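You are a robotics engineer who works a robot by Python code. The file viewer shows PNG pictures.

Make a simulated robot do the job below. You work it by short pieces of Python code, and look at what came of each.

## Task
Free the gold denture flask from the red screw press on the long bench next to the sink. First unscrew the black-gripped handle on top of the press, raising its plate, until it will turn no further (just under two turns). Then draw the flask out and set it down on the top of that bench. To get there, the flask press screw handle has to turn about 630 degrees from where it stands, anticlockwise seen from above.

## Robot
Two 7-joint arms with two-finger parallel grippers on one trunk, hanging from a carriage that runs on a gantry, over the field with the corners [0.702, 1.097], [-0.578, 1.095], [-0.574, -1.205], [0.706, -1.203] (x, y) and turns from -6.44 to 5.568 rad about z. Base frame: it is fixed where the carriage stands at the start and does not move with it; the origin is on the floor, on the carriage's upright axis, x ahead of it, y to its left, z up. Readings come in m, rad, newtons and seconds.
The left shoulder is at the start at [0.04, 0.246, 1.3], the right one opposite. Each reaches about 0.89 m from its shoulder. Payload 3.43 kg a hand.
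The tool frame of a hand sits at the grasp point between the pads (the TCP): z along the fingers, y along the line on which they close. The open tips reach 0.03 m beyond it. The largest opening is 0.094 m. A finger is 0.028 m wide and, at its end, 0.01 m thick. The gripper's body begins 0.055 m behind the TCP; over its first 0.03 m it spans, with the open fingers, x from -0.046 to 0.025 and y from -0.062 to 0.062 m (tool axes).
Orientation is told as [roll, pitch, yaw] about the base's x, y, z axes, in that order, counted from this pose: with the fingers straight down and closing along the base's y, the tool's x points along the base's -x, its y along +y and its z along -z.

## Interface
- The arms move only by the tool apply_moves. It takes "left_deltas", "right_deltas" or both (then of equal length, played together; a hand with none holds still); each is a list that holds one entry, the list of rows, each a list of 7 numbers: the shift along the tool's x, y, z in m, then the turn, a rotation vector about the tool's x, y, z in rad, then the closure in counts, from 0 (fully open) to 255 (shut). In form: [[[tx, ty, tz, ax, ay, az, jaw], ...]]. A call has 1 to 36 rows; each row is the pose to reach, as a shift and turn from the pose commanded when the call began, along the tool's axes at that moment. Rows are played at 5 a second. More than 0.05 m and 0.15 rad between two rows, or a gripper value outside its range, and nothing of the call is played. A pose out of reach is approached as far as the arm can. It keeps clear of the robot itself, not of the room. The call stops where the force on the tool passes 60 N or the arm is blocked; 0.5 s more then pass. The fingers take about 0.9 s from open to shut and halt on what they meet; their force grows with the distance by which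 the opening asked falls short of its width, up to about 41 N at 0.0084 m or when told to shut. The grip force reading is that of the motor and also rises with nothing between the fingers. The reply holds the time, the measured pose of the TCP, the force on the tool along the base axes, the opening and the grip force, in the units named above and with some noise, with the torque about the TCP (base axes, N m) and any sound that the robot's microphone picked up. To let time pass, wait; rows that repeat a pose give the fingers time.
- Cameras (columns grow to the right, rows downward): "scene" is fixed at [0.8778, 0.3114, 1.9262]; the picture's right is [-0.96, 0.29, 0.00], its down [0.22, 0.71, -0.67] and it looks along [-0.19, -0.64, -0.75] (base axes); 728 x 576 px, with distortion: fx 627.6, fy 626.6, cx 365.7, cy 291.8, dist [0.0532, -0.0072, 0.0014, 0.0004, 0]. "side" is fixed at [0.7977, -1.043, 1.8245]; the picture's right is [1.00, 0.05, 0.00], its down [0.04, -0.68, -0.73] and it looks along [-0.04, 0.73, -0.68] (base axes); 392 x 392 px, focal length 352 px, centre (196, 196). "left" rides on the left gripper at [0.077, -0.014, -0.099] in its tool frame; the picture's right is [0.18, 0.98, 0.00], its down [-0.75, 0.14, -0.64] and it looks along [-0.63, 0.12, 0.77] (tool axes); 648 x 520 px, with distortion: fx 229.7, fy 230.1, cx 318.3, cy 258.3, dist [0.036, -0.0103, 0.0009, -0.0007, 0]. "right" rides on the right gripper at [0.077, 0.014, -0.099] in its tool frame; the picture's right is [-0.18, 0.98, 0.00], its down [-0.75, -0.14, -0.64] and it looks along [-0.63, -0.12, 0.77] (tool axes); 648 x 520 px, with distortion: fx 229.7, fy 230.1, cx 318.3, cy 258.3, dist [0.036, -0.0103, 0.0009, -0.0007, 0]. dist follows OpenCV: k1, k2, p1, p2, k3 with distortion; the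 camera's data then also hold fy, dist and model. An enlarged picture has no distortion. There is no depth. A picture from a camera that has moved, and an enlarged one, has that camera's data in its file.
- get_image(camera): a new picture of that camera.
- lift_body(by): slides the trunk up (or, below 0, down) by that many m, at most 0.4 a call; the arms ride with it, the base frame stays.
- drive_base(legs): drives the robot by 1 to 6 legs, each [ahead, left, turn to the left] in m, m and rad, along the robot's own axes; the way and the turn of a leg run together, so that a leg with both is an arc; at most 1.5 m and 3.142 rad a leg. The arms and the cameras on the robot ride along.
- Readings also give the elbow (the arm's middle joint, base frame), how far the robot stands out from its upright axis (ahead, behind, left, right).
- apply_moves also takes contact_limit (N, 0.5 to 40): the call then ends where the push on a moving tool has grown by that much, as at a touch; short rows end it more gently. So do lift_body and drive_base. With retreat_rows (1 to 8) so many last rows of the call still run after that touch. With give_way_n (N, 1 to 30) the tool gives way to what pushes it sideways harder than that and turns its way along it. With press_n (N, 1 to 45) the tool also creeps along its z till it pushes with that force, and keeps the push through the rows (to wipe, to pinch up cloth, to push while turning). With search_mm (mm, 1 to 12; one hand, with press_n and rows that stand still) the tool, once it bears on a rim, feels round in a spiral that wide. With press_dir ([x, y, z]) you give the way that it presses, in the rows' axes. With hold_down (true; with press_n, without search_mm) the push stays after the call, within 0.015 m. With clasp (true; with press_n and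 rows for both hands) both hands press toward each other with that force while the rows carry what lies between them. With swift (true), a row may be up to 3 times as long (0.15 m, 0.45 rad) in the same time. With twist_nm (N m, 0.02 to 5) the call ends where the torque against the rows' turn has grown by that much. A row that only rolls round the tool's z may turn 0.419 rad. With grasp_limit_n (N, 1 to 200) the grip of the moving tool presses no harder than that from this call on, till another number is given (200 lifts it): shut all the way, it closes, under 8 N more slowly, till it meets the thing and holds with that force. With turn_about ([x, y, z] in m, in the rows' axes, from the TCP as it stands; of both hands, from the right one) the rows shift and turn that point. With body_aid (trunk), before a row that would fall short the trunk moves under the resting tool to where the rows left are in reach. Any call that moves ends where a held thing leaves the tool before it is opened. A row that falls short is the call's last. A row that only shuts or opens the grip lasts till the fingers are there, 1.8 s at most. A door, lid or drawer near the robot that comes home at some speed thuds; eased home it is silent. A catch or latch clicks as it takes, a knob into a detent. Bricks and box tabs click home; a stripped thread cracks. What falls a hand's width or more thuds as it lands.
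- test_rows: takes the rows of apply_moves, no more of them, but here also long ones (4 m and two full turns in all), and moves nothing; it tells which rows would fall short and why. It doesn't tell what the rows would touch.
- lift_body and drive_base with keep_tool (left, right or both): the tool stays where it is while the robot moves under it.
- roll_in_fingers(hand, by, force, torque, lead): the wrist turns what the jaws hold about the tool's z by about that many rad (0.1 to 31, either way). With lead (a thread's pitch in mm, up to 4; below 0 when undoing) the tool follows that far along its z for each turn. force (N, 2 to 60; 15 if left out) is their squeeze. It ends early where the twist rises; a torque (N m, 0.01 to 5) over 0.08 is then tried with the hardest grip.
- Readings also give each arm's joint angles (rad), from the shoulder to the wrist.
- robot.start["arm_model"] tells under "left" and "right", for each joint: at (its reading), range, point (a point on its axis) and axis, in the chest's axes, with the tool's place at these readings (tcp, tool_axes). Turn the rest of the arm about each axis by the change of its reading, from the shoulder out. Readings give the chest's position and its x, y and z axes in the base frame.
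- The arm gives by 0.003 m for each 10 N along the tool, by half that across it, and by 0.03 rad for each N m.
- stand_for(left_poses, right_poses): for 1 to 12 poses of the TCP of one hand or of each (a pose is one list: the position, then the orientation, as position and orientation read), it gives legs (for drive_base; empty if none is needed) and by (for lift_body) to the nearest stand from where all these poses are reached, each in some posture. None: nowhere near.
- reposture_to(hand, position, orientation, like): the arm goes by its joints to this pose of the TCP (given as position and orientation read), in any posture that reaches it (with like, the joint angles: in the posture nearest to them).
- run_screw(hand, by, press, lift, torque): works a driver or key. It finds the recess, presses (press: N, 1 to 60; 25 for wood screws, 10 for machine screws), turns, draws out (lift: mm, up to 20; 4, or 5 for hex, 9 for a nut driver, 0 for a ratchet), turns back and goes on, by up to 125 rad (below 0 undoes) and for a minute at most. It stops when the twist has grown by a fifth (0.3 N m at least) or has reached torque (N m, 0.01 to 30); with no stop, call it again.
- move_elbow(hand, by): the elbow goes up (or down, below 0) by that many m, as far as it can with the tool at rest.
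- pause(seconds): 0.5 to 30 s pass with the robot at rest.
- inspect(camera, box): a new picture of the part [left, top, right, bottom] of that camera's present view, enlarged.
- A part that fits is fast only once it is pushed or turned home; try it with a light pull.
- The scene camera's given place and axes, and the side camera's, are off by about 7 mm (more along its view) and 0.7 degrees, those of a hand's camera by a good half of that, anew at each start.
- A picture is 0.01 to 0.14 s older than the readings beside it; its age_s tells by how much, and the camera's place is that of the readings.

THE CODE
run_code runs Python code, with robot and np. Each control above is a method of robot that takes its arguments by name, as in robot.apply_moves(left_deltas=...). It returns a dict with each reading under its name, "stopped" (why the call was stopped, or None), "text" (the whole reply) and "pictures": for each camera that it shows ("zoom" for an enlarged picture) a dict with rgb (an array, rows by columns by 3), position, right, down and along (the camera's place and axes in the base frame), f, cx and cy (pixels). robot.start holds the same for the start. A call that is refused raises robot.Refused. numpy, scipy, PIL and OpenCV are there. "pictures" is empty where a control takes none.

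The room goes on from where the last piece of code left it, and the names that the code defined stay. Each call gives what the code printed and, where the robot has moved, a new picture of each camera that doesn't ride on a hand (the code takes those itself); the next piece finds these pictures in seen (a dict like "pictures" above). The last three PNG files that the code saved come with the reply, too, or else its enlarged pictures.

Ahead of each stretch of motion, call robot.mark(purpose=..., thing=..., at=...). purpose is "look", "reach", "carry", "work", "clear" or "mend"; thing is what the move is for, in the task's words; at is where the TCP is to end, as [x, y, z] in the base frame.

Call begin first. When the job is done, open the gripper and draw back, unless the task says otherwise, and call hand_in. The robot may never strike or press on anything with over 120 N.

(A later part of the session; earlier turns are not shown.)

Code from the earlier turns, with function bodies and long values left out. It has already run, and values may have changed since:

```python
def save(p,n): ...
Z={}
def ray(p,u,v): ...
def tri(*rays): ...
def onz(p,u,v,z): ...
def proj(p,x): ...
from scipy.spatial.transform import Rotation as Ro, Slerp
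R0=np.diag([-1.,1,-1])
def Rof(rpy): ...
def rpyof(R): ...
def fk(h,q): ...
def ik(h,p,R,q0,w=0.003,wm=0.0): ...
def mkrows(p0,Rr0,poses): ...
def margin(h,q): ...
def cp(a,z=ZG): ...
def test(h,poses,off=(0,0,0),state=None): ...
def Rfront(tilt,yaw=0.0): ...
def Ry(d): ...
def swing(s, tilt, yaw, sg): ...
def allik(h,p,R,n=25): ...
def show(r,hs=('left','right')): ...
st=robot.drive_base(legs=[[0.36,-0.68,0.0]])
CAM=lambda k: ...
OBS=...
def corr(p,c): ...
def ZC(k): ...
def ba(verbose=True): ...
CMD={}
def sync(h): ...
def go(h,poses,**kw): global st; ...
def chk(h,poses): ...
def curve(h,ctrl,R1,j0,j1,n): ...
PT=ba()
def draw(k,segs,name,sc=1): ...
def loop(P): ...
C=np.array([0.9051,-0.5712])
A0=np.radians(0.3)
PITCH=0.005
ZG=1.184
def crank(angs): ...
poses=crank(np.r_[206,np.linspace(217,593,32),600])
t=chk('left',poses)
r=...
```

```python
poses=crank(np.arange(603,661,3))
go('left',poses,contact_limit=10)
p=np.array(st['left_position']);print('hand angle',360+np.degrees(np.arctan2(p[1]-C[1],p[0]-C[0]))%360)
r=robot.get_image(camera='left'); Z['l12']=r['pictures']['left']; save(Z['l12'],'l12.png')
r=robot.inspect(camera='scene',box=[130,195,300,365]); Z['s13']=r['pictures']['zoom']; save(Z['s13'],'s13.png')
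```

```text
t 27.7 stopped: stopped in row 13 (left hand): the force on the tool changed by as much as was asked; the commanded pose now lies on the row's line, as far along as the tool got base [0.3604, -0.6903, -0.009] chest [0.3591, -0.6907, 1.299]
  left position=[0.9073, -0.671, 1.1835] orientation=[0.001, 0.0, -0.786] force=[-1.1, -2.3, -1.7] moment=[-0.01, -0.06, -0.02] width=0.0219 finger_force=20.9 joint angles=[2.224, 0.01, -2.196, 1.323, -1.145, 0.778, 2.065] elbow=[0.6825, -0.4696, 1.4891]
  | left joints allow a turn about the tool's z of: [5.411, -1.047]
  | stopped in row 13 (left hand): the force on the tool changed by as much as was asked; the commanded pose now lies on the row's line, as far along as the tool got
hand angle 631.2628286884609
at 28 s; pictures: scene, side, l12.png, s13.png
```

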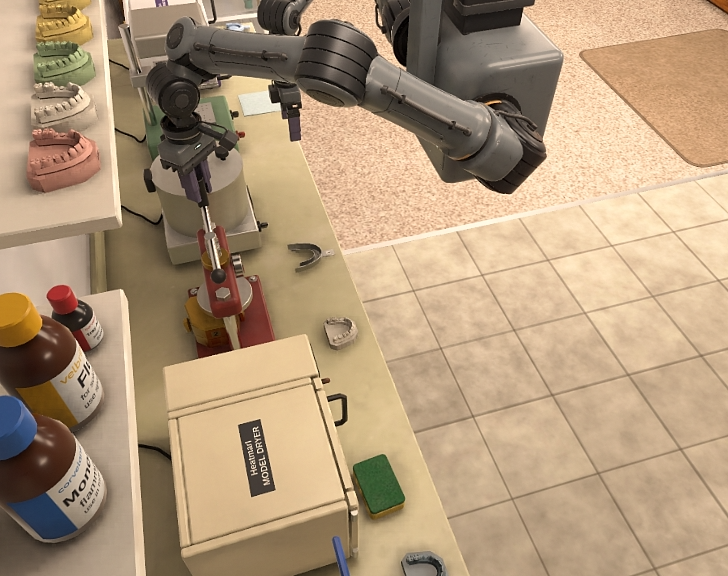

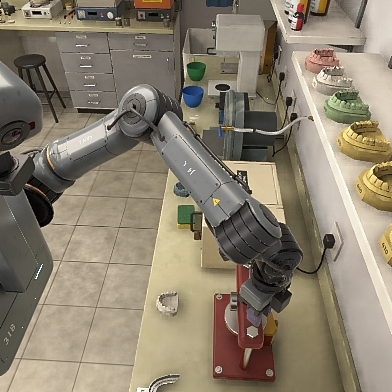

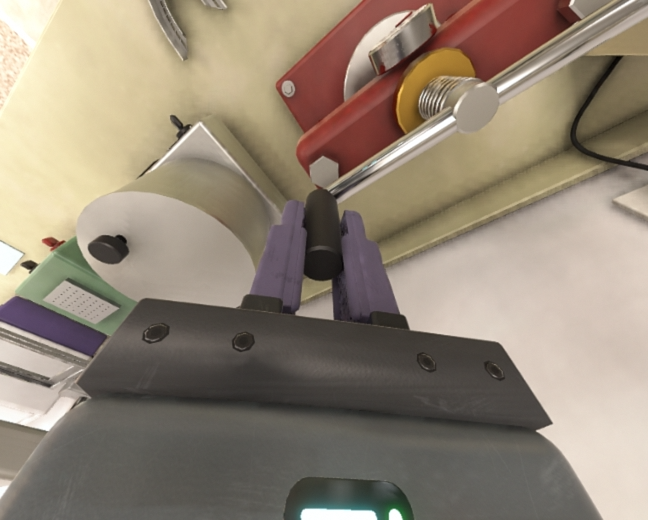

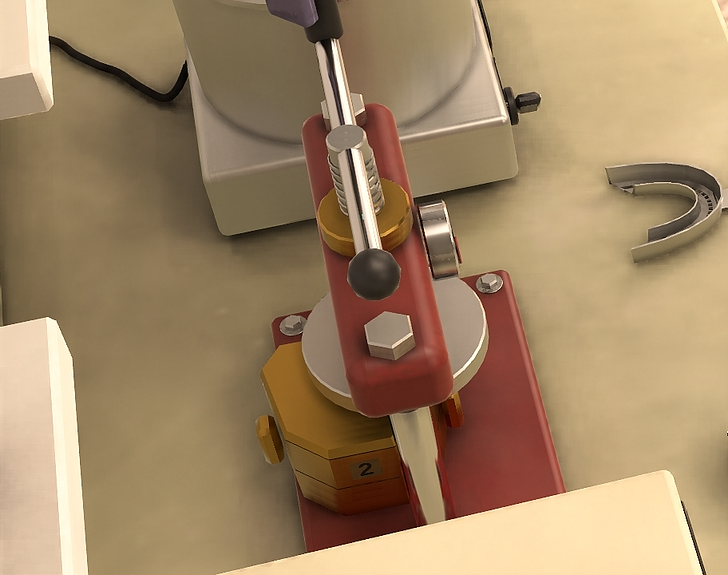

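```python
b=onz(ZC('s13'),374,274,PT['ball'][2]);print('handle angle',360+(np.degrees(np.arctan2(*(b[:2]-PT['screwtop'][:2])[::-1]))+180)%360)
OBS['f-+'].append(('l8',73,403));OBS['f++']=[('l8',568,255),('d5',241.5,29)]
OBS['fC']=[('s5',146,328),('d5',293,104),('l8',414,353)]
OBS['fD']=[('s5',251,364),('d5',238,55),('l8',463,260)]
OBS['fA']=[('s5',132,103),('d5',303.5,262)]
OBS['fB']=[('s5',88,163),('d5',329,229)]
OBS['lug+']=[('s5',96,296),('d5',329,182),('l8',348,407)]
OBS['lug-']=[('s5',561,253),('l2',208,232)]
OBS['bD']=[('s5',293,529)]; del OBS['bD']; lugm=OBS.pop('lug-')
PT=ba()
zt=PT['lug+'][2];print('front lug top',onz(ZC('l2'),208,232,zt))
for z in(0.886,0.889,0.892):
    print(z,[onz(ZC('l2'),*p,z)[:2] for p in [(207,148),(408,210)]],[onz(ZC('s5'),*p,z)[:2] for p in [(190,480),(293,529),(456,497)]],onz(ZC('d5'),573/2,675/2,z)[:2])
def circ(c,r,z,n=40): return loop([np.array([c[0]+r*np.cos(a),c[1]+r*np.sin(a),z]) for a in np.linspace(0,2*np.pi,n,endpoint=False)])
r=robot.inspect(camera='scene',box=[170,260,290,355]); Z['s14']=r['pictures']['zoom']
cc=PT['screwtop']
draw('s14',circ(cc,0.055,0.973)+circ(cc,0.055,0.961),'a.png',1.5)
draw('l1',circ(cc,0.055,0.966)+circ(cc,0.055,0.954),'b.png',1.5)
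```

```text
handle angle 629.6337879196844
cost 17.03140747911235 74
{'scene': array([ 0.0017, -0.0022, -0.0108, -0.006 ,  0.0001, -0.0027]), 'side': array([-0.0023, -0.0035,  0.0008,  0.0008,  0.0046, -0.0095]), 'left': array([ 0.0016, -0.0003,  0.0063,  0.0062, -0.0025, -0.0103]), 'right': array([ 0.,  0., -0., -0., -0., -0.])}
screwtop [ 0.9055 -0.571   1.1376] [0.0016 0.0014 0.003 ]
ball [ 0.8055 -0.5709  1.1308] [0.0017 0.0015 0.003 ]
griptop [ 1.0007 -0.5703  1.1972] [0.0015 0.0014 0.003 ]
b+ [ 0.9059 -0.4783  1.0791] [0.0017 0.0015 0.0031]
b- [ 0.906  -0.6628  1.0796] [0.0016 0.0015 0.0031]
f-- [ 0.8419 -0.6758  0.8946] [0.0017 0.0016 0.0034]
f-+ [ 0.9712 -0.6753  0.8937] [0.0017 0.0016 0.0037]
f+- [ 0.8418 -0.4656  0.8929] [0.0019 0.0017 0.0035]
dry1 [ 0.7802 -0.3503  1.066 ] [0.0026 0.0029 0.0041]
dry2 [ 1.0235 -0.3493  1.0699] [0.0023 0.0027 0.0041]
shA [ 0.9761 -0.1994  1.5196] [0.0023 0.0035 0.0035]
shB [ 0.9749 -0.0966  1.5214] [0.0024 0.0036 0.0037]
f++ [ 0.9705 -0.4661  0.8955] [0.0018 0.0021 0.0051]
fC [ 0.9799 -0.5326  0.9487] [0.0017 0.0016 0.0036]
fD [ 0.9575 -0.5126  0.9512] [0.0017 0.0016 0.0035]
fA [ 0.976  -0.6029  0.9516] [0.0017 0.0017 0.0036]
fB [ 0.9881 -0.5878  0.9501] [0.0017 0.0017 0.0036]
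lug+ [ 0.9935 -0.5592  0.9344] [0.0017 0.0016 0.0036]
front lug top [ 0.8781 -0.5513  0.9344]
0.886 [array([ 0.8862, -0.5857]), array([ 0.8984, -0.532 ])] [array([ 0.9824, -0.5358]), array([ 0.9601, -0.5135]), array([ 0.9205, -0.5117])] [ 0.9794 -0.6032]
0.889 [array([ 0.8838, -0.583 ]), array([ 0.8959, -0.5295])] [array([ 0.9821, -0.5333]), array([ 0.9599, -0.5111]), array([ 0.9204, -0.5093])] [ 0.9788 -0.6046]
0.892 [array([ 0.8814, -0.5802]), array([ 0.8934, -0.527 ])] [array([ 0.9818, -0.5309]), array([ 0.9597, -0.5087]), array([ 0.9203, -0.5069])] [ 0.9782 -0.6059]
at 28 s; pictures: a.png, b.png
```

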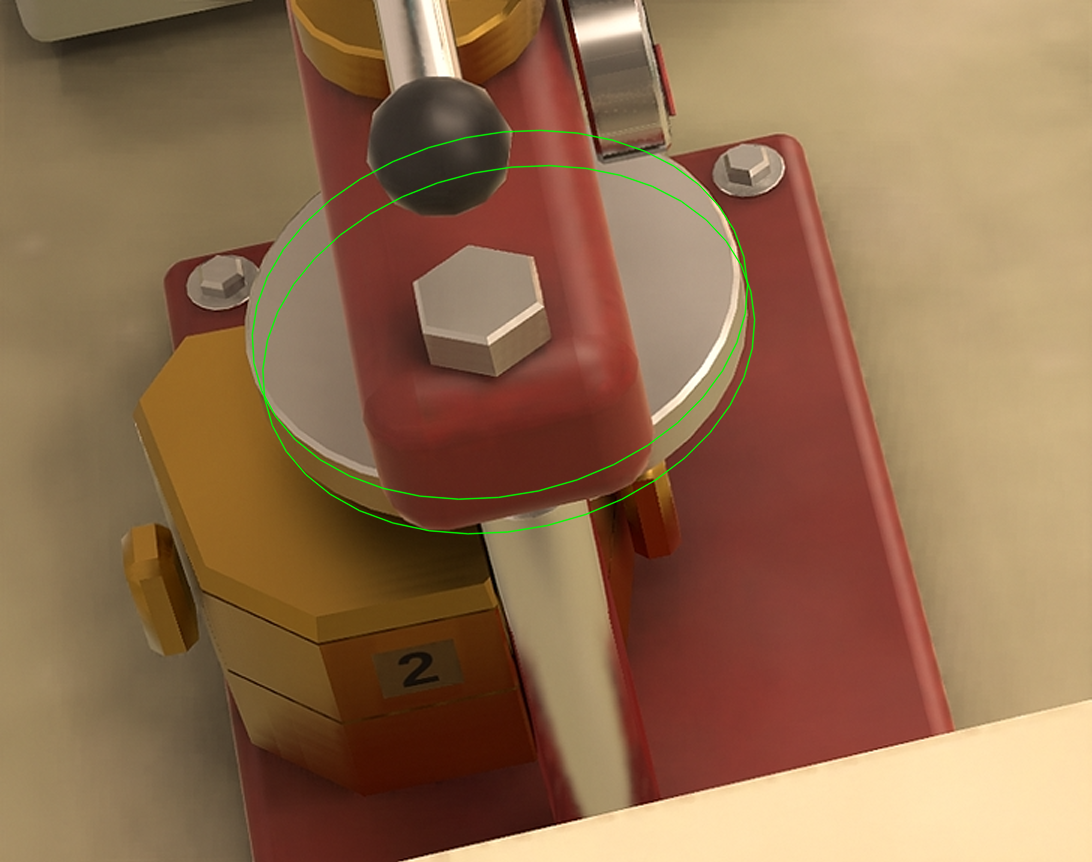

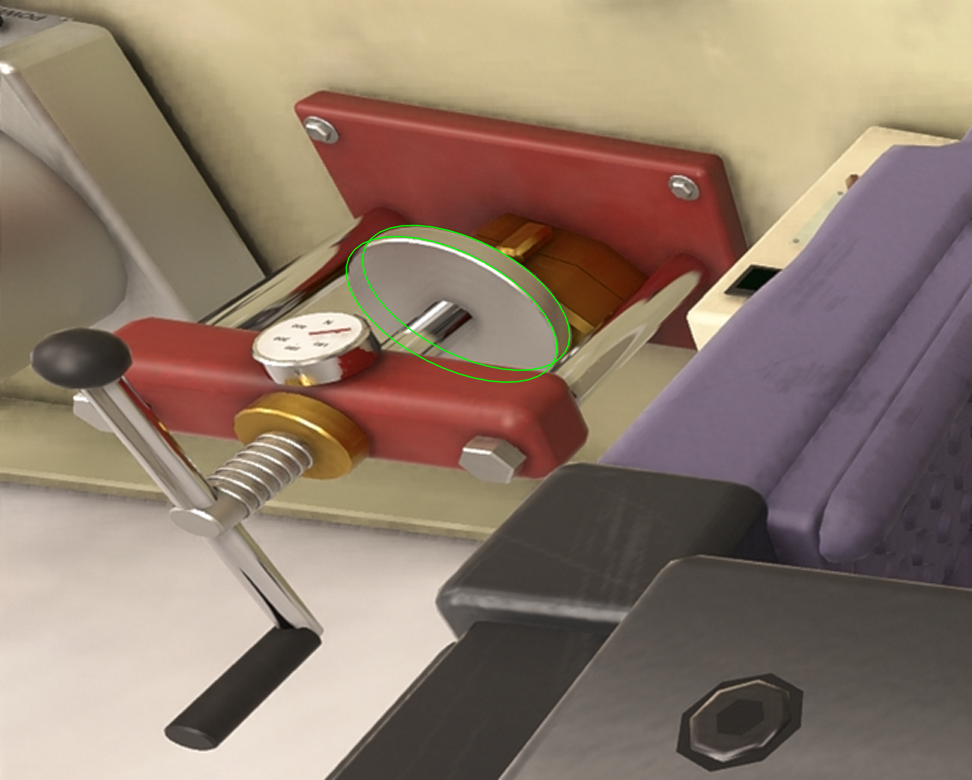

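```python
r=robot.inspect(camera='scene',box=[280,230,400,360]); Z['s15']=r['pictures']['zoom']; save(Z['s15'],'s15.png')
r=robot.inspect(camera='side',box=[138,272,204,338]); Z['d15']=r['pictures']['zoom']; save(Z['d15'],'d15.png')
r=robot.inspect(camera='side',box=[205,326,285,392]); Z['d16']=r['pictures']['zoom']; save(Z['d16'],'d16.png')
def swingL(s,tilt,yaw,s2=None):
    s2=s if s2 is None else s2
    return Ro.from_euler('z',np.radians(yaw)*s).as_matrix()@Ro.from_euler('y',-np.radians(90-tilt)*s).as_matrix()@Ro.from_euler('z',np.radians(-45-135*s2)).as_matrix()@R0
for dx,dy,dz in [(-0.2,0,0),(-0.2,-0.1,0),(-0.25,0,-0.1),(-0.2,0.08,0),(-0.16,0,0),(-0.25,-0.05,-0.15)]:
    off=np.array([dx,dy,dz])
    p0=np.array([0.86,-0.625,1.22])+off;p1=np.array([0.77,-0.555,0.95])
    poses=[(p0,Ry(-45))]+[(p0+(p1-p0)*s,swingL(s,10,-2)) for s in np.linspace(0.1,1,10)]+[(np.array(p),Rfront(10,-2)) for p in [(0.8,-0.553,0.93),(0.86,-0.553,0.924),(0.78,-0.56,0.93),(0.72,-0.59,0.93),(0.66,-0.60,0.93),(0.66,-0.60,0.903),(0.60,-0.6,0.93)]]
    print(dx,dy,dz,test('left',poses,off)['text'])
```

```text
-0.2 0 0 every row is in reach
-0.2 -0.1 0 every row is in reach
-0.25 0 -0.1 left hand would fall short: row 16, 17, 18 (row 16: joint 3, 5 at its end (1 is at the shoulder); short by 0.012 m and 0.0 rad; another posture of the arm reaches the last pose; with body_aid the robot looks for a place from which the rows are in reach)
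-0.2 0.08 0 left hand would fall short: row 12 (row 12: joint 3 at its end (1 is at the shoulder); short by 0.032 m and 0.0 rad; another posture of the arm reaches the last pose; with body_aid the robot looks for a place from which the rows are in reach)
-0.16 0 0 left hand would fall short: row 10 (row 10: joint 3 at its end (1 is at the shoulder); short by 0.007 m and 0.052 rad; another posture of the arm reaches the last pose; with body_aid the robot looks for a place from which the rows are in reach)
-0.25 -0.05 -0.15 left hand would fall short: row 18 (row 18: joint 5, 7 at its end (1 is at the shoulder); short by 0.011 m and 0.0 rad; another posture of the arm reaches the last pose; with body_aid the robot looks for a place from which the rows are in reach)
at 28 s; pictures: scene, side, s15.png, d15.png, d16.png
```

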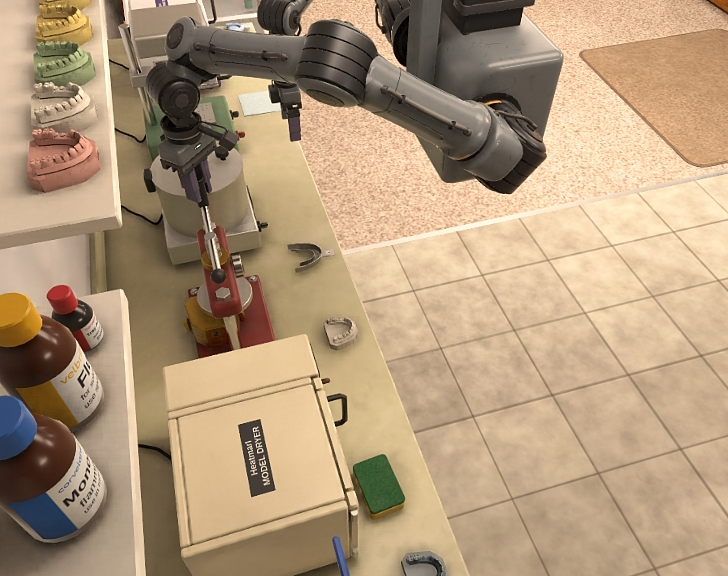

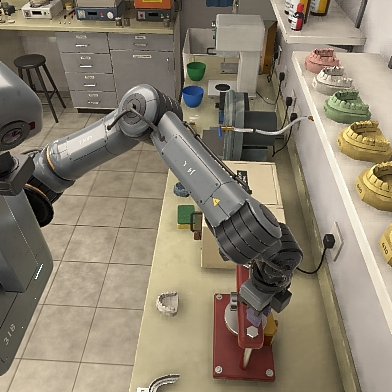

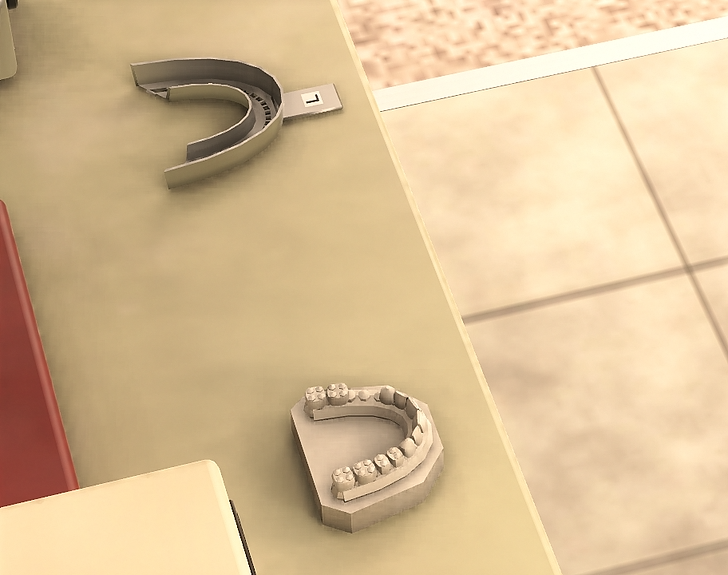

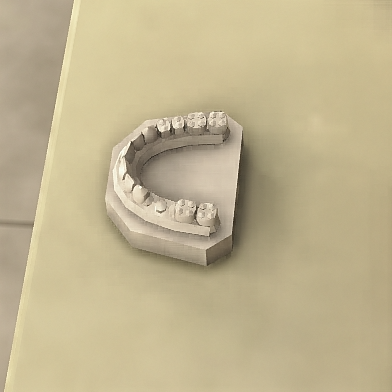

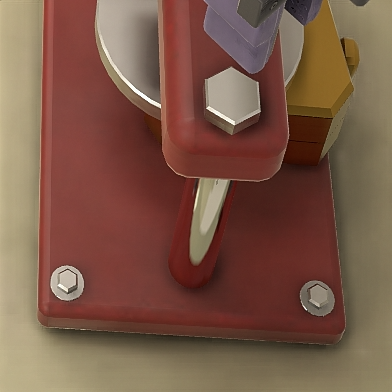

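```python
S,D=ZC('s15'),ZC('d15')
print('molar -y',tri(ray(S,315,392),ray(D,207,210)));print('molar +y',tri(ray(S,343,473),ray(D,218,118)))
c,_=tri(ray(S,291,410),ray(D,232,236));print('base corner top',c)
c2,_=tri(ray(S,322,503),ray(D,243,127));print('base corner top +y',c2)
for z in(0.866,0.87,0.874): print(z,onz(D,231,250,z),onz(S,323,524,z),'tray',onz(S,168,189,z),onz(S,282,135,z),onz(S,342,108,z),'edge',onz(S,460,320,z))
poses=[(CMD['left'][0],Ry(-45),110)]
poses+=curve('left',[(0.885,-0.649,1.187),(0.86,-0.628,1.215)],Ry(-45),110,110,5)
robot.mark(purpose='clear',thing='black grip of the press handle',at=[0.66,-0.69,1.215])
go('left',poses)
```

```text
molar -y (array([ 0.7068, -0.5109,  0.8935]), [np.float64(8.918865994150015e-06), np.float64(8.918865994362607e-06)])
molar +y (array([ 0.7068, -0.4596,  0.8936]), [np.float64(0.0001756415153991416), np.float64(0.0001756415153988198)])
base corner top [ 0.7188 -0.5155  0.8783]
base corner top +y [ 0.7188 -0.4554  0.8799]
0.866 [ 0.7184 -0.5163  0.866 ] [ 0.7191 -0.4534  0.866 ] tray [ 0.7419 -0.6886  0.866 ] [ 0.6744 -0.7099  0.866 ] [ 0.6382 -0.7203  0.866 ] edge [ 0.6201 -0.557   0.866 ]
0.87 [ 0.7187 -0.5185  0.87  ] [ 0.7197 -0.4505  0.87  ] tray [ 0.7424 -0.6848  0.87  ] [ 0.6752 -0.706   0.87  ] [ 0.6391 -0.7165  0.87  ] edge [ 0.6211 -0.5537  0.87  ]
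0.874 [ 0.719  -0.5206  0.874 ] [ 0.7203 -0.4477  0.874 ] tray [ 0.7429 -0.6811  0.874 ] [ 0.676  -0.7022  0.874 ] [ 0.64   -0.7126  0.874 ] edge [ 0.622  -0.5504  0.874 ]
t 30.1 stopped: None base [0.3603, -0.6903, -0.009] chest [0.3592, -0.6905, 1.299]
  left position=[0.8601, -0.6238, 1.2142] orientation=[-0.001, 0.001, -0.786] force=[0.5, -0.3, 0.1] moment=[0.0, 0.0, -0.03] width=0.054 finger_force=0.1 joint angles=[2.327, 0.211, -2.112, 1.599, -1.201, 0.724, 2.117] elbow=[0.6602, -0.4002, 1.5171]
  | left joints allow a turn about the tool's z of: [5.411, -0.873]
at 30 s; pictures: scene, side
```

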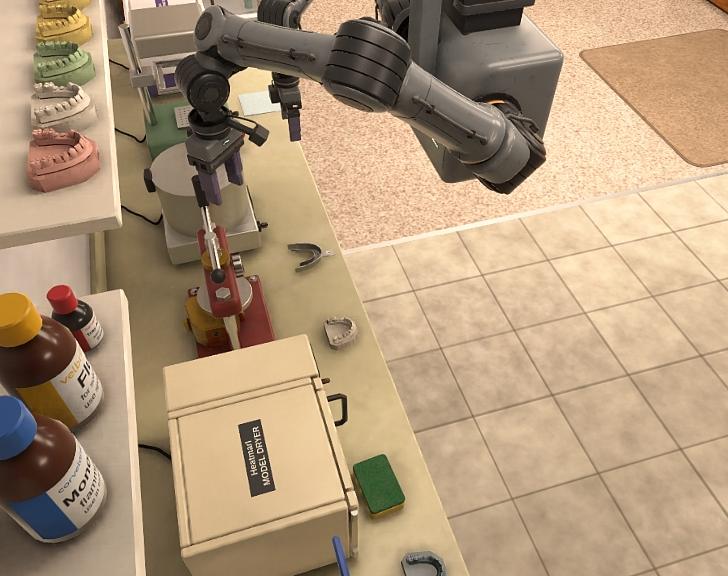

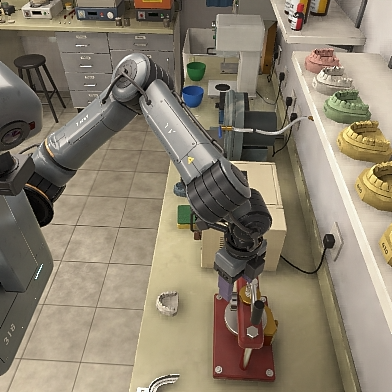

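```python
ok={}
for dx,dy,dz in [(-0.2,-0.07,0),(-0.185,-0.07,0),(-0.215,-0.07,0),(-0.2,-0.05,0),(-0.2,-0.09,0)]:
    off=np.array([dx,dy,dz])
    p0=np.array(st['left_position'])+off;p1=np.array([0.77,-0.555,0.945])
    poses=[(p0,Ry(-45))]+[(p0+(p1-p0)*s,swingL(s,8,-2)) for s in np.linspace(0.1,1,10)]+[(np.array(p),Rfront(8,-2)) for p in [(0.8,-0.553,0.93),(0.86,-0.553,0.922),(0.78,-0.56,0.93),(0.72,-0.59,0.93),(0.66,-0.60,0.93),(0.66,-0.60,0.90),(0.60,-0.6,0.93)]]
    ok[dx,dy]=test('left',poses,off)['text'];print(dx,dy,ok[dx,dy])
if all('every row' in t for t in ok.values()):
    robot.mark(purpose='reach',thing='gold denture flask',at=[0.853,-0.553,0.923])
    st=robot.drive_base(legs=[[-0.2,-0.07,0.0]]);show(st);sync('left')
```

```text
-0.2 -0.07 every row is in reach
-0.185 -0.07 every row is in reach
-0.215 -0.07 every row is in reach
-0.2 -0.05 every row is in reach
-0.2 -0.09 every row is in reach
t 31.9 stopped: None base [0.1628, -0.7595, -0.011] chest [0.1592, -0.7574, 1.2988]
  left position=[0.6611, -0.6919, 1.2162] orientation=[0.001, 0.002, -0.782] force=[-1.3, -0.4, 0.3] moment=[-0.01, 0.0, 0.02] width=0.054 finger_force=0.0 joint angles=[2.327, 0.206, -2.114, 1.593, -1.203, 0.728, 2.114] elbow=[0.4583, -0.4714, 1.5201]
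  right position=[0.4488, -1.171, 1.0003] orientation=[0.0, 0.001, -0.007] force=[0.8, 0.5, -0.8] moment=[0.0, 0.01, 0.0] width=0.094 finger_force=0.0 joint angles=[-0.195, 1.756, -0.047, 2.332, -1.267, -0.035, 2.339] elbow=[0.2373, -1.3446, 1.3522]
at 32 s; pictures: scene, side
```

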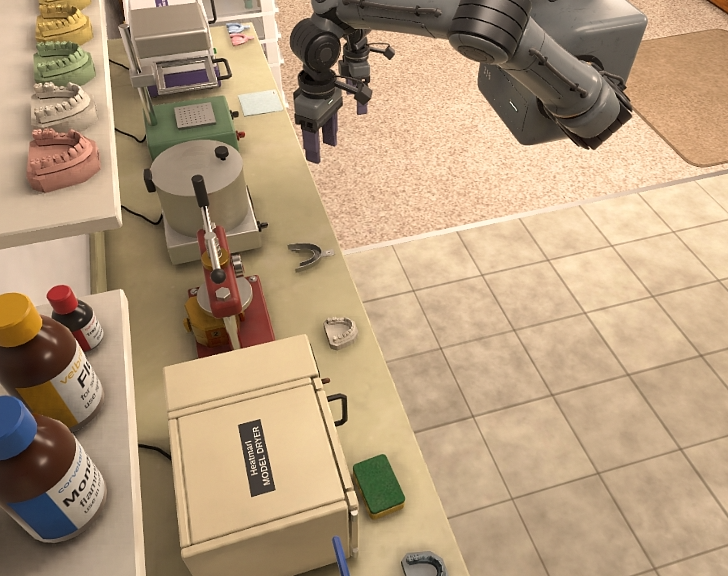

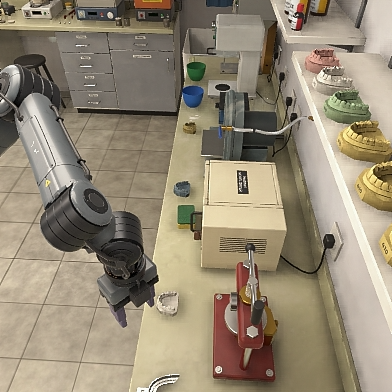

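```python
p0=CMD['left'][0];pc=np.array([0.68,-0.575,0.99]);p1=np.array([0.78,-0.555,0.945])
v=np.r_[0.4,0.75,np.ones(18),0.75,0.4];ss=np.cumsum(v)/v.sum()
poses=[((1-s)**2*p0+2*s*(1-s)*pc+s*s*p1,swingL(s,10,-2),110+40*s) for s in ss]
t=chk('left',poses);print(t)
rest=[(np.array(p),Rfront(8,-2),150) for p in [(0.8,-0.553,0.93),(0.86,-0.553,0.922),(0.78,-0.56,0.93),(0.72,-0.59,0.93),(0.66,-0.60,0.93),(0.66,-0.60,0.90),(0.60,-0.6,0.93)]]
t2=chk('left',poses+rest);print(t2)
if not('every row' in t2):
    poses=[(p0+(p1-p0)*s,swingL(s,10,-2),110+40*s) for s in ss];t2=chk('left',poses+rest);print('straight',t2)
if 'every row' in t2:
    go('left',poses)
    r=robot.get_image(camera='left'); Z['l13']=r['pictures']['left']; save(Z['l13'],'l13.png')
    r=robot.inspect(camera='left',box=[225,90,445,266]); Z['l14']=r['pictures']['zoom']; save(Z['l14'],'l14.png')
```

```text
every row is in reach
every row is in reach
t 36.9 stopped: None base [0.1623, -0.7596, -0.011] chest [0.1595, -0.7593, 1.3008]
  left position=[0.779, -0.5545, 0.943] orientation=[0.004, 1.4, 3.116] force=[0.7, 0.1, 0.2] moment=[0.01, -0.04, 0.0] width=0.0388 finger_force=0.0 joint angles=[1.421, 0.534, -2.56, 1.611, 1.002, -1.035, -1.6] elbow=[0.4964, -0.3567, 1.2317]
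  | left joints allow a turn about the tool's z of: [1.396, -6.283]
at 37 s; pictures: scene, side, l13.png, l14.png
```

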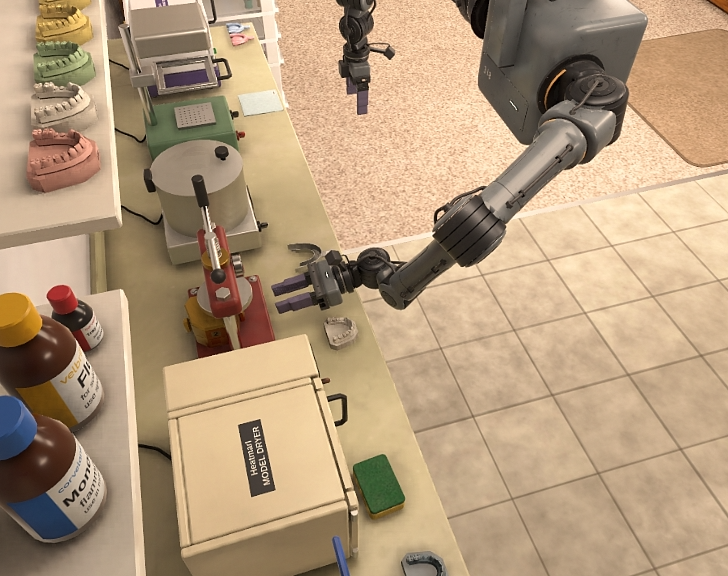

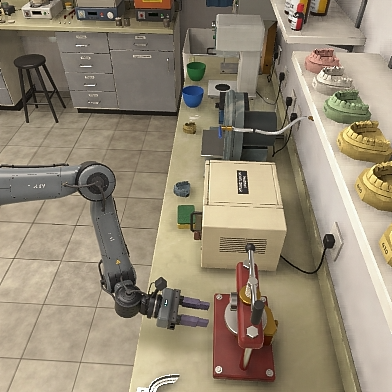

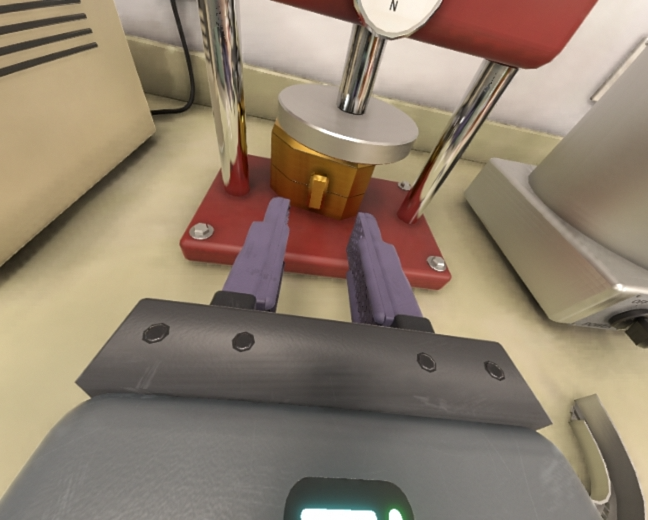

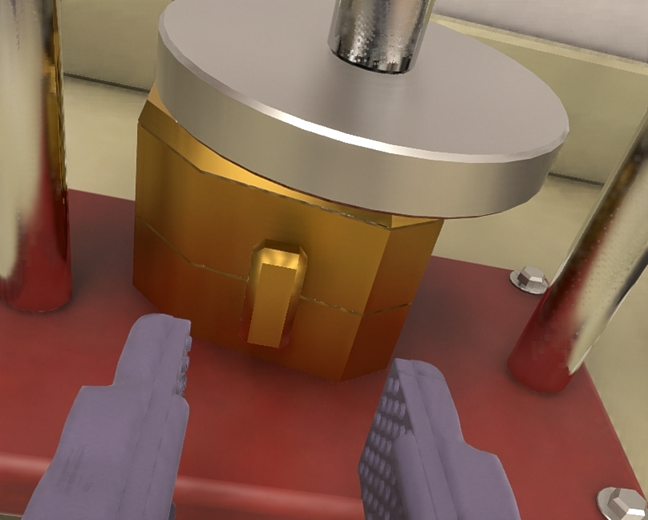

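```python
r=robot.inspect(camera='left',box=[268,145,376,231]); Z['l15']=r['pictures']['zoom']; save(Z['l15'],'l15.png')
r=robot.inspect(camera='left',box=[170,90,470,330]); Z['l16']=r['pictures']['zoom']; save(Z['l16'],'l16.png')
r=robot.inspect(camera='scene',box=[215,295,275,335]); Z['s17']=r['pictures']['zoom']; save(Z['s17'],'s17.png')
for n in('f--','f+-','f-+'): print(n,proj(ZC('l16'),PT[n]))
print(Z['l15']['f'],Z['s17']['f'])
```

```text
f-- [573.3166 354.0532]
f+- [ 52.6435 282.6033]
f-+ [502.6073 191.6006]
1380.9 7657.0
at 37 s; pictures: l15.png, l16.png, s17.png
```

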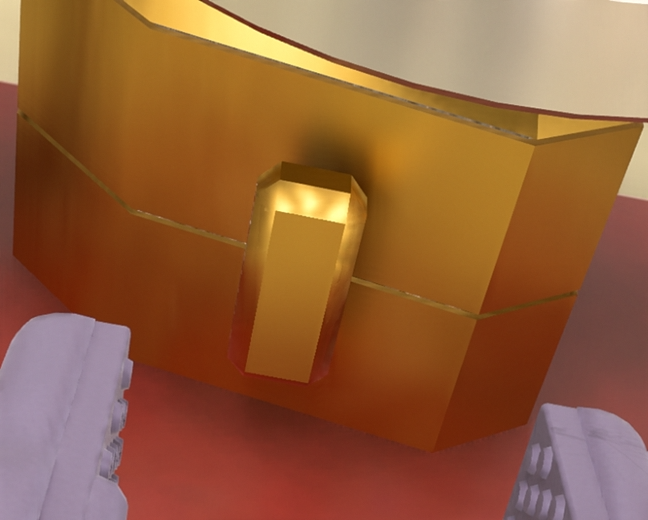

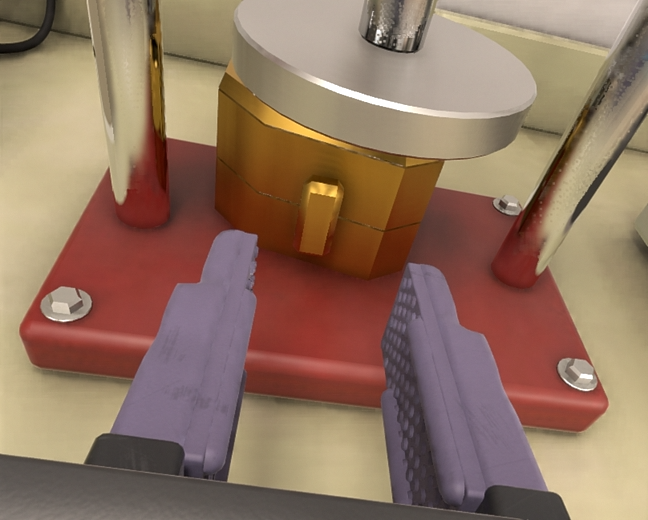

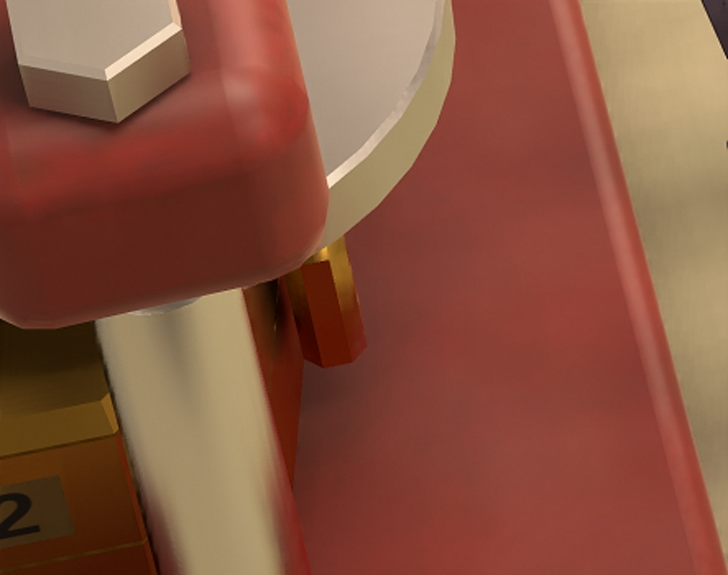

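```python
OBS['f+-'].append(('l16',60,298));OBS['f--'].append(('l16',582,371));OBS['f-+'].append(('l16',510,201))
OBS['lugFL']=[('l15',246,372),('s17',367,347)]
OBS['lugSL']=[('l15',229,362),('s17',352,362)]
OBS['lugSU']=[('l15',256,198),('s17',329,261)]
OBS['botB']=[('l15',432,451),('l2',207,148)]
OBS['seamC']=[('l15',130,210),('l2',353,260)]
PT=ba()
for n in OBS:
    for k,u,v in OBS[n]:
        if k in('l15','l16','s17'): print(n,k,(proj(ZC(k),PT[n])-[u,v]).round(1))
def onx(p,u,v,x):
    o,d=ray(p,u,v);return o+d*(x-o[0])/d[0]
print('lug front face',[onx(ZC('l15'),u,v,PT['lugFL'][0]) for u,v in[(246,372),(308,382),(345,224),(276,210)]])
p,R=np.array(st['left_position']),Rof(st['left_orientation']);w=st['left_width']/2
segs=[]
for sg in(1,-1): segs+=loop([p+R@np.array([x,sg*y,0.03]) for x,y in[(-.014,w),(.014,w),(.014,w+.01),(-.014,w+.01)]])
r=robot.inspect(camera='scene',box=[255,235,395,345]); Z['s18']=r['pictures']['zoom']
r=robot.inspect(camera='side',box=[135,272,215,352]); Z['d18']=r['pictures']['zoom']
draw('l14',segs,'a.png',1.5);draw('s18',segs,'b.png');draw('d18',segs,'c.png',2)
```

```text
cost 21.547250961955257 85
{'scene': array([ 0.0002, -0.0007, -0.0079, -0.0049,  0.0016, -0.0046]), 'side': array([-0.0009, -0.0003, -0.0005,  0.0008,  0.0021, -0.008 ]), 'left': array([-0.0004, -0.0019,  0.0088,  0.0094, -0.003 , -0.0111]), 'right': array([-0.,  0.,  0., -0.,  0.,  0.])}
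screwtop [ 0.9049 -0.5731  1.1341] [0.0014 0.0004 0.0016]
ball [ 0.8049 -0.5731  1.1275] [0.0014 0.0006 0.0016]
griptop [ 1.0004 -0.5724  1.1936] [0.0013 0.0005 0.0016]
b+ [ 0.9051 -0.4803  1.0757] [0.0014 0.0005 0.0017]
b- [ 0.9053 -0.6652  1.0761] [0.0014 0.0005 0.0016]
f-- [ 0.8404 -0.6783  0.8901] [0.0014 0.0006 0.0017]
f-+ [ 0.97   -0.6778  0.8905] [0.0015 0.0006 0.0018]
f+- [ 0.8402 -0.4674  0.8894] [0.0016 0.0006 0.0018]
dry1 [ 0.7791 -0.3523  1.0629] [0.0024 0.0025 0.0033]
dry2 [ 1.0227 -0.3513  1.0661] [0.0022 0.0022 0.0031]
shA [ 0.9764 -0.2004  1.5166] [0.0021 0.0033 0.0028]
shB [ 0.9751 -0.0976  1.5186] [0.0022 0.0034 0.0032]
f++ [ 0.9693 -0.4679  0.8912] [0.0016 0.0015 0.0039]
fC [ 0.9788 -0.5347  0.945 ] [0.0015 0.0007 0.002 ]
fD [ 0.9564 -0.5147  0.9475] [0.0015 0.0007 0.002 ]
fA [ 0.975  -0.6052  0.9478] [0.0015 0.0008 0.002 ]
fB [ 0.9871 -0.59    0.9463] [0.0015 0.0008 0.002 ]
lug+ [ 0.9924 -0.5613  0.9305] [0.0015 0.0007 0.002 ]
lugFL [ 0.8768 -0.5536  0.9   ] [0.0018 0.0007 0.0019]
lugSL [ 0.8796 -0.551   0.8994] [0.0018 0.0007 0.0019]
lugSU [ 0.8797 -0.5506  0.9276] [0.0018 0.0007 0.0018]
botB [ 0.8856 -0.5882  0.8834] [0.003  0.0012 0.0027]
seamC [ 0.8969 -0.5328  0.9119] [0.0027 0.0007 0.0022]
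f-- l16 [ 0.1 -1.2]
f-+ l16 [-0.4  0.4]
f+- l16 [ 0.5 -0. ]
lugFL l15 [-0.8  0.6]
lugFL s17 [-2.  -2.9]
lugSL l15 [-0.2  0.1]
lugSL s17 [-0.4 -0.6]
lugSU l15 [-0.5  0.3]
lugSU s17 [-1.1 -1.9]
botB l15 [-0.3  0.4]
seamC l15 [-0.3  0.4]
lug front face [array([ 0.8768, -0.5537,  0.9001]), array([ 0.8768, -0.5635,  0.9001]), array([ 0.8768, -0.5634,  0.9279]), array([ 0.8768, -0.5535,  0.9281])]
at 37 s; pictures: a.png, b.png, c.png
```

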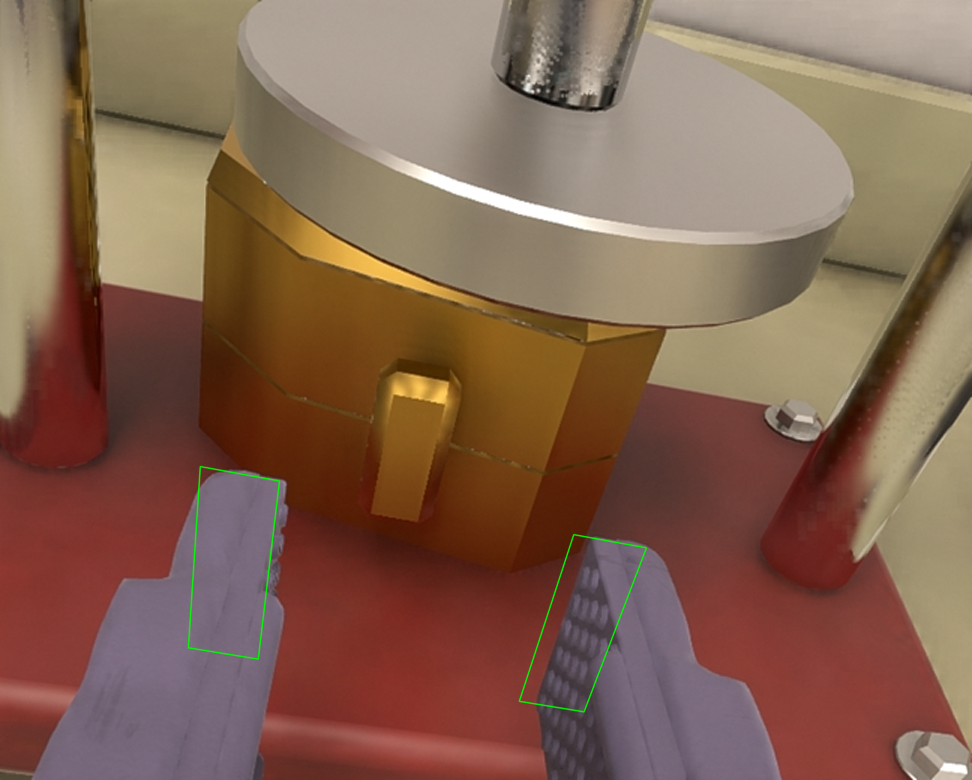

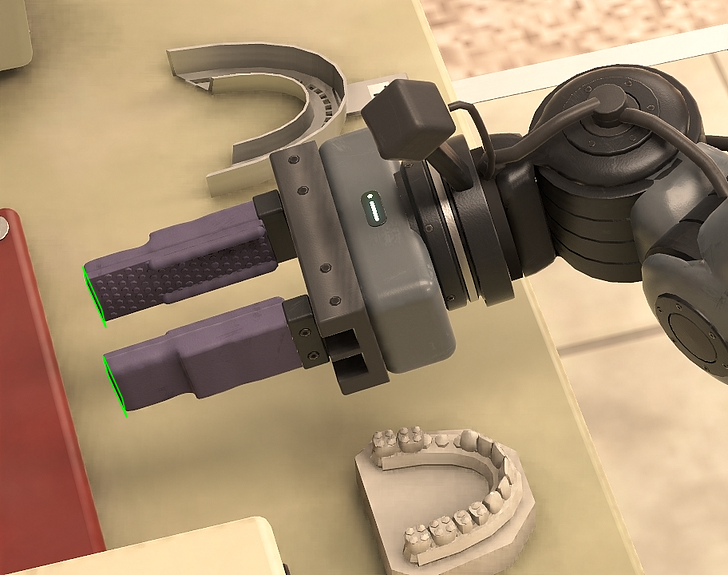

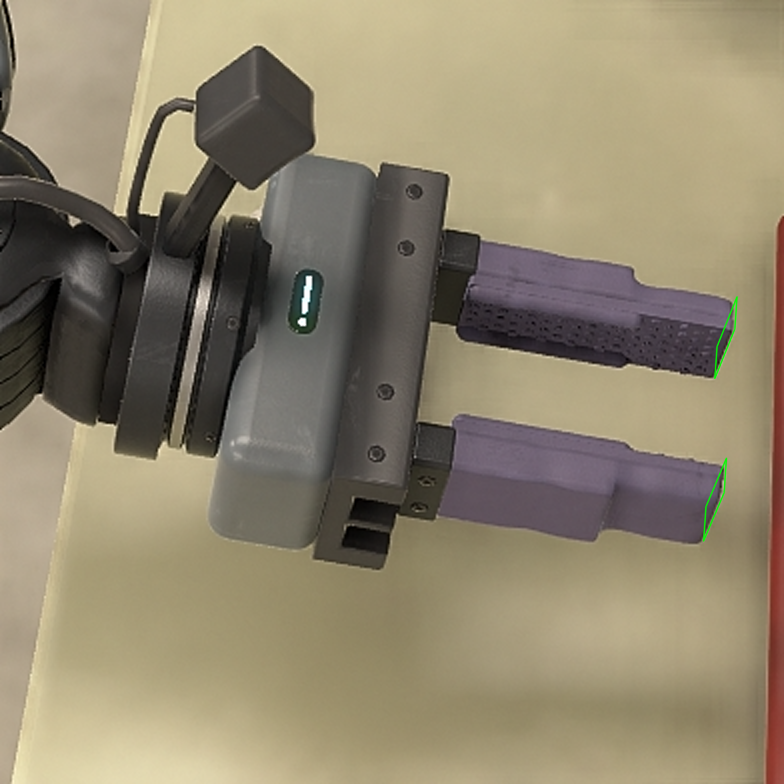

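```python
sync('left');CMD['left']=(CMD['left'][0],Slerp([0,1],Ro.from_matrix([CMD['left'][1],Rfront(10,-2)]))(0.3).as_matrix())
RG=Rfront(6,-1);tip=np.array([0.8858,-0.5585,0.9145]);G=tip-0.03*RG[:,2]
ch=np.array(st['chest position']);Rc=np.array(st['chest axes']).T
q,e=ik('left',Rc.T@(G-ch),Rc.T@RG,np.array(st['left_joint angles']));print(q,e,(Rc@fk('left',q)[2][3:].T).T+ch)
poses=curve('left',[(0.80,-0.5575,0.925),(0.82,-0.5575,G[2]),G],RG,150,184,9)
poses=[(p,R,min(184,150+12*(i+1))) for i,(p,R,j) in enumerate(poses)]
t=chk('left',poses);print(t,G)
if 'every row' in t:
    robot.mark(purpose='reach',thing='front lug of the gold denture flask',at=G.tolist())
    go('left',poses,contact_limit=4)
    r=robot.inspect(camera='left',box=[205,80,445,272]); Z['l17']=r['pictures']['zoom']; save(Z['l17'],'l17.png')
    r=robot.inspect(camera='scene',box=[215,295,275,335]); Z['s19']=r['pictures']['zoom']; save(Z['s19'],'s19.png')
```

```text
[ 1.2862  0.4355 -2.4193  1.2277  0.7855 -0.9062 -1.3885] 3.8527917450797664e-05 [[ 0.4991 -0.3916  1.1896]
 [ 0.6214 -0.4934  0.9535]
 [ 0.667  -0.5547  0.9374]
 [ 0.7217 -0.5556  0.9317]]
every row is in reach [ 0.856  -0.558   0.9176]
t 41.1 stopped: stopped in row 9 (left hand): the force on the tool changed by as much as was asked; the commanded pose now lies on the row's line, as far along as the tool got base [0.1623, -0.7597, -0.011] chest [0.16, -0.7596, 1.2992]
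  left position=[0.8547, -0.5602, 0.9177] orientation=[-0.027, 1.46, 3.094] force=[0.1, -0.3, 0.1] moment=[-0.02, 0.01, 0.01] width=0.0258 finger_force=0.1 joint angles=[1.173, 0.503, -2.194, 1.237, 0.813, -0.798, -1.599] elbow=[0.4817, -0.3753, 1.1604]
  | left joints allow a turn about the tool's z of: [1.745, -6.283]
  | stopped in row 9 (left hand): the force on the tool changed by as much as was asked; the commanded pose now lies on the row's line, as far along as the tool got
at 41 s; pictures: scene, side, l17.png, s19.png
```

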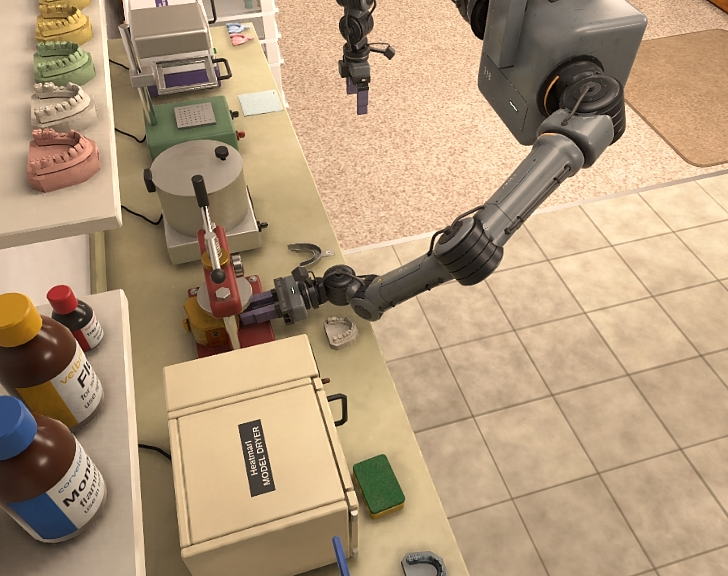

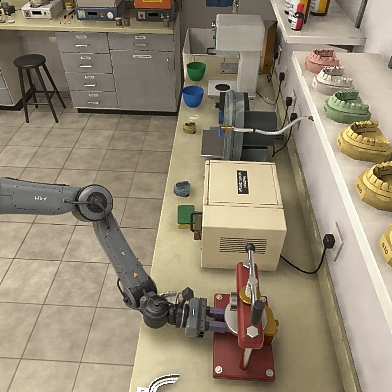

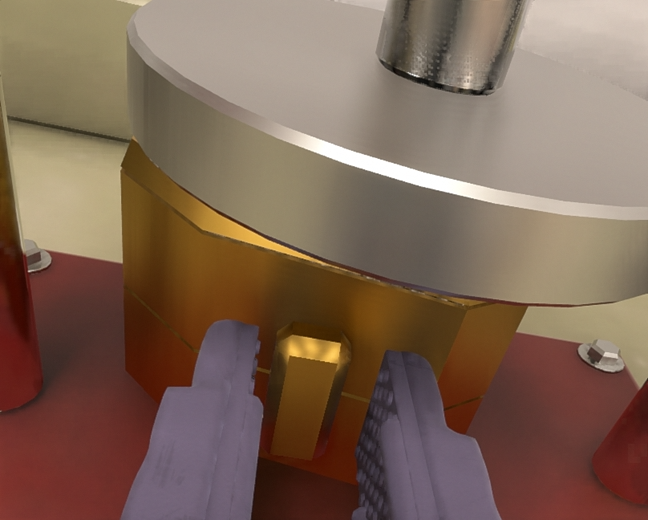

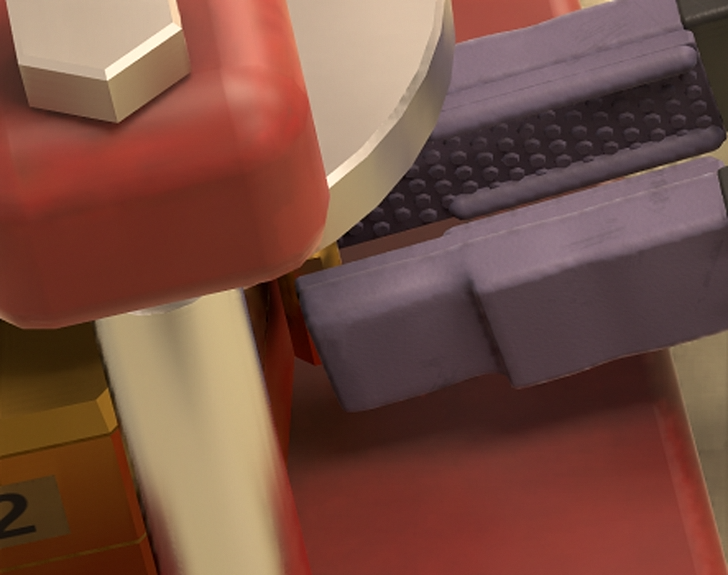

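```python
p,R=CMD['left'];G=p+np.array([0.0028,0.0012,0.0])
go('left',[(G,R,198),(G,R,255)],grasp_limit_n=200)
r=robot.inspect(camera='left',box=[205,80,445,272]); Z['l18']=r['pictures']['zoom']; save(Z['l18'],'l18.png')
r=robot.inspect(camera='scene',box=[175,280,275,355]); Z['s20']=r['pictures']['zoom']; save(Z['s20'],'s20.png')
```

```text
t 41.9 stopped: None base [0.1623, -0.7596, -0.011] chest [0.1598, -0.7595, 1.2992]
  left position=[0.8573, -0.5598, 0.9179] orientation=[-0.019, 1.463, 3.105] force=[-2.7, 1.7, 1.6] moment=[-0.01, -0.15, 0.02] width=0.0157 finger_force=41.3 joint angles=[1.171, 0.503, -2.189, 1.227, 0.808, -0.791, -1.59] elbow=[0.4817, -0.3753, 1.1604]
  | left joints allow a turn about the tool's z of: [1.745, -6.283]
at 42 s; pictures: scene, side, l18.png, s20.png
```

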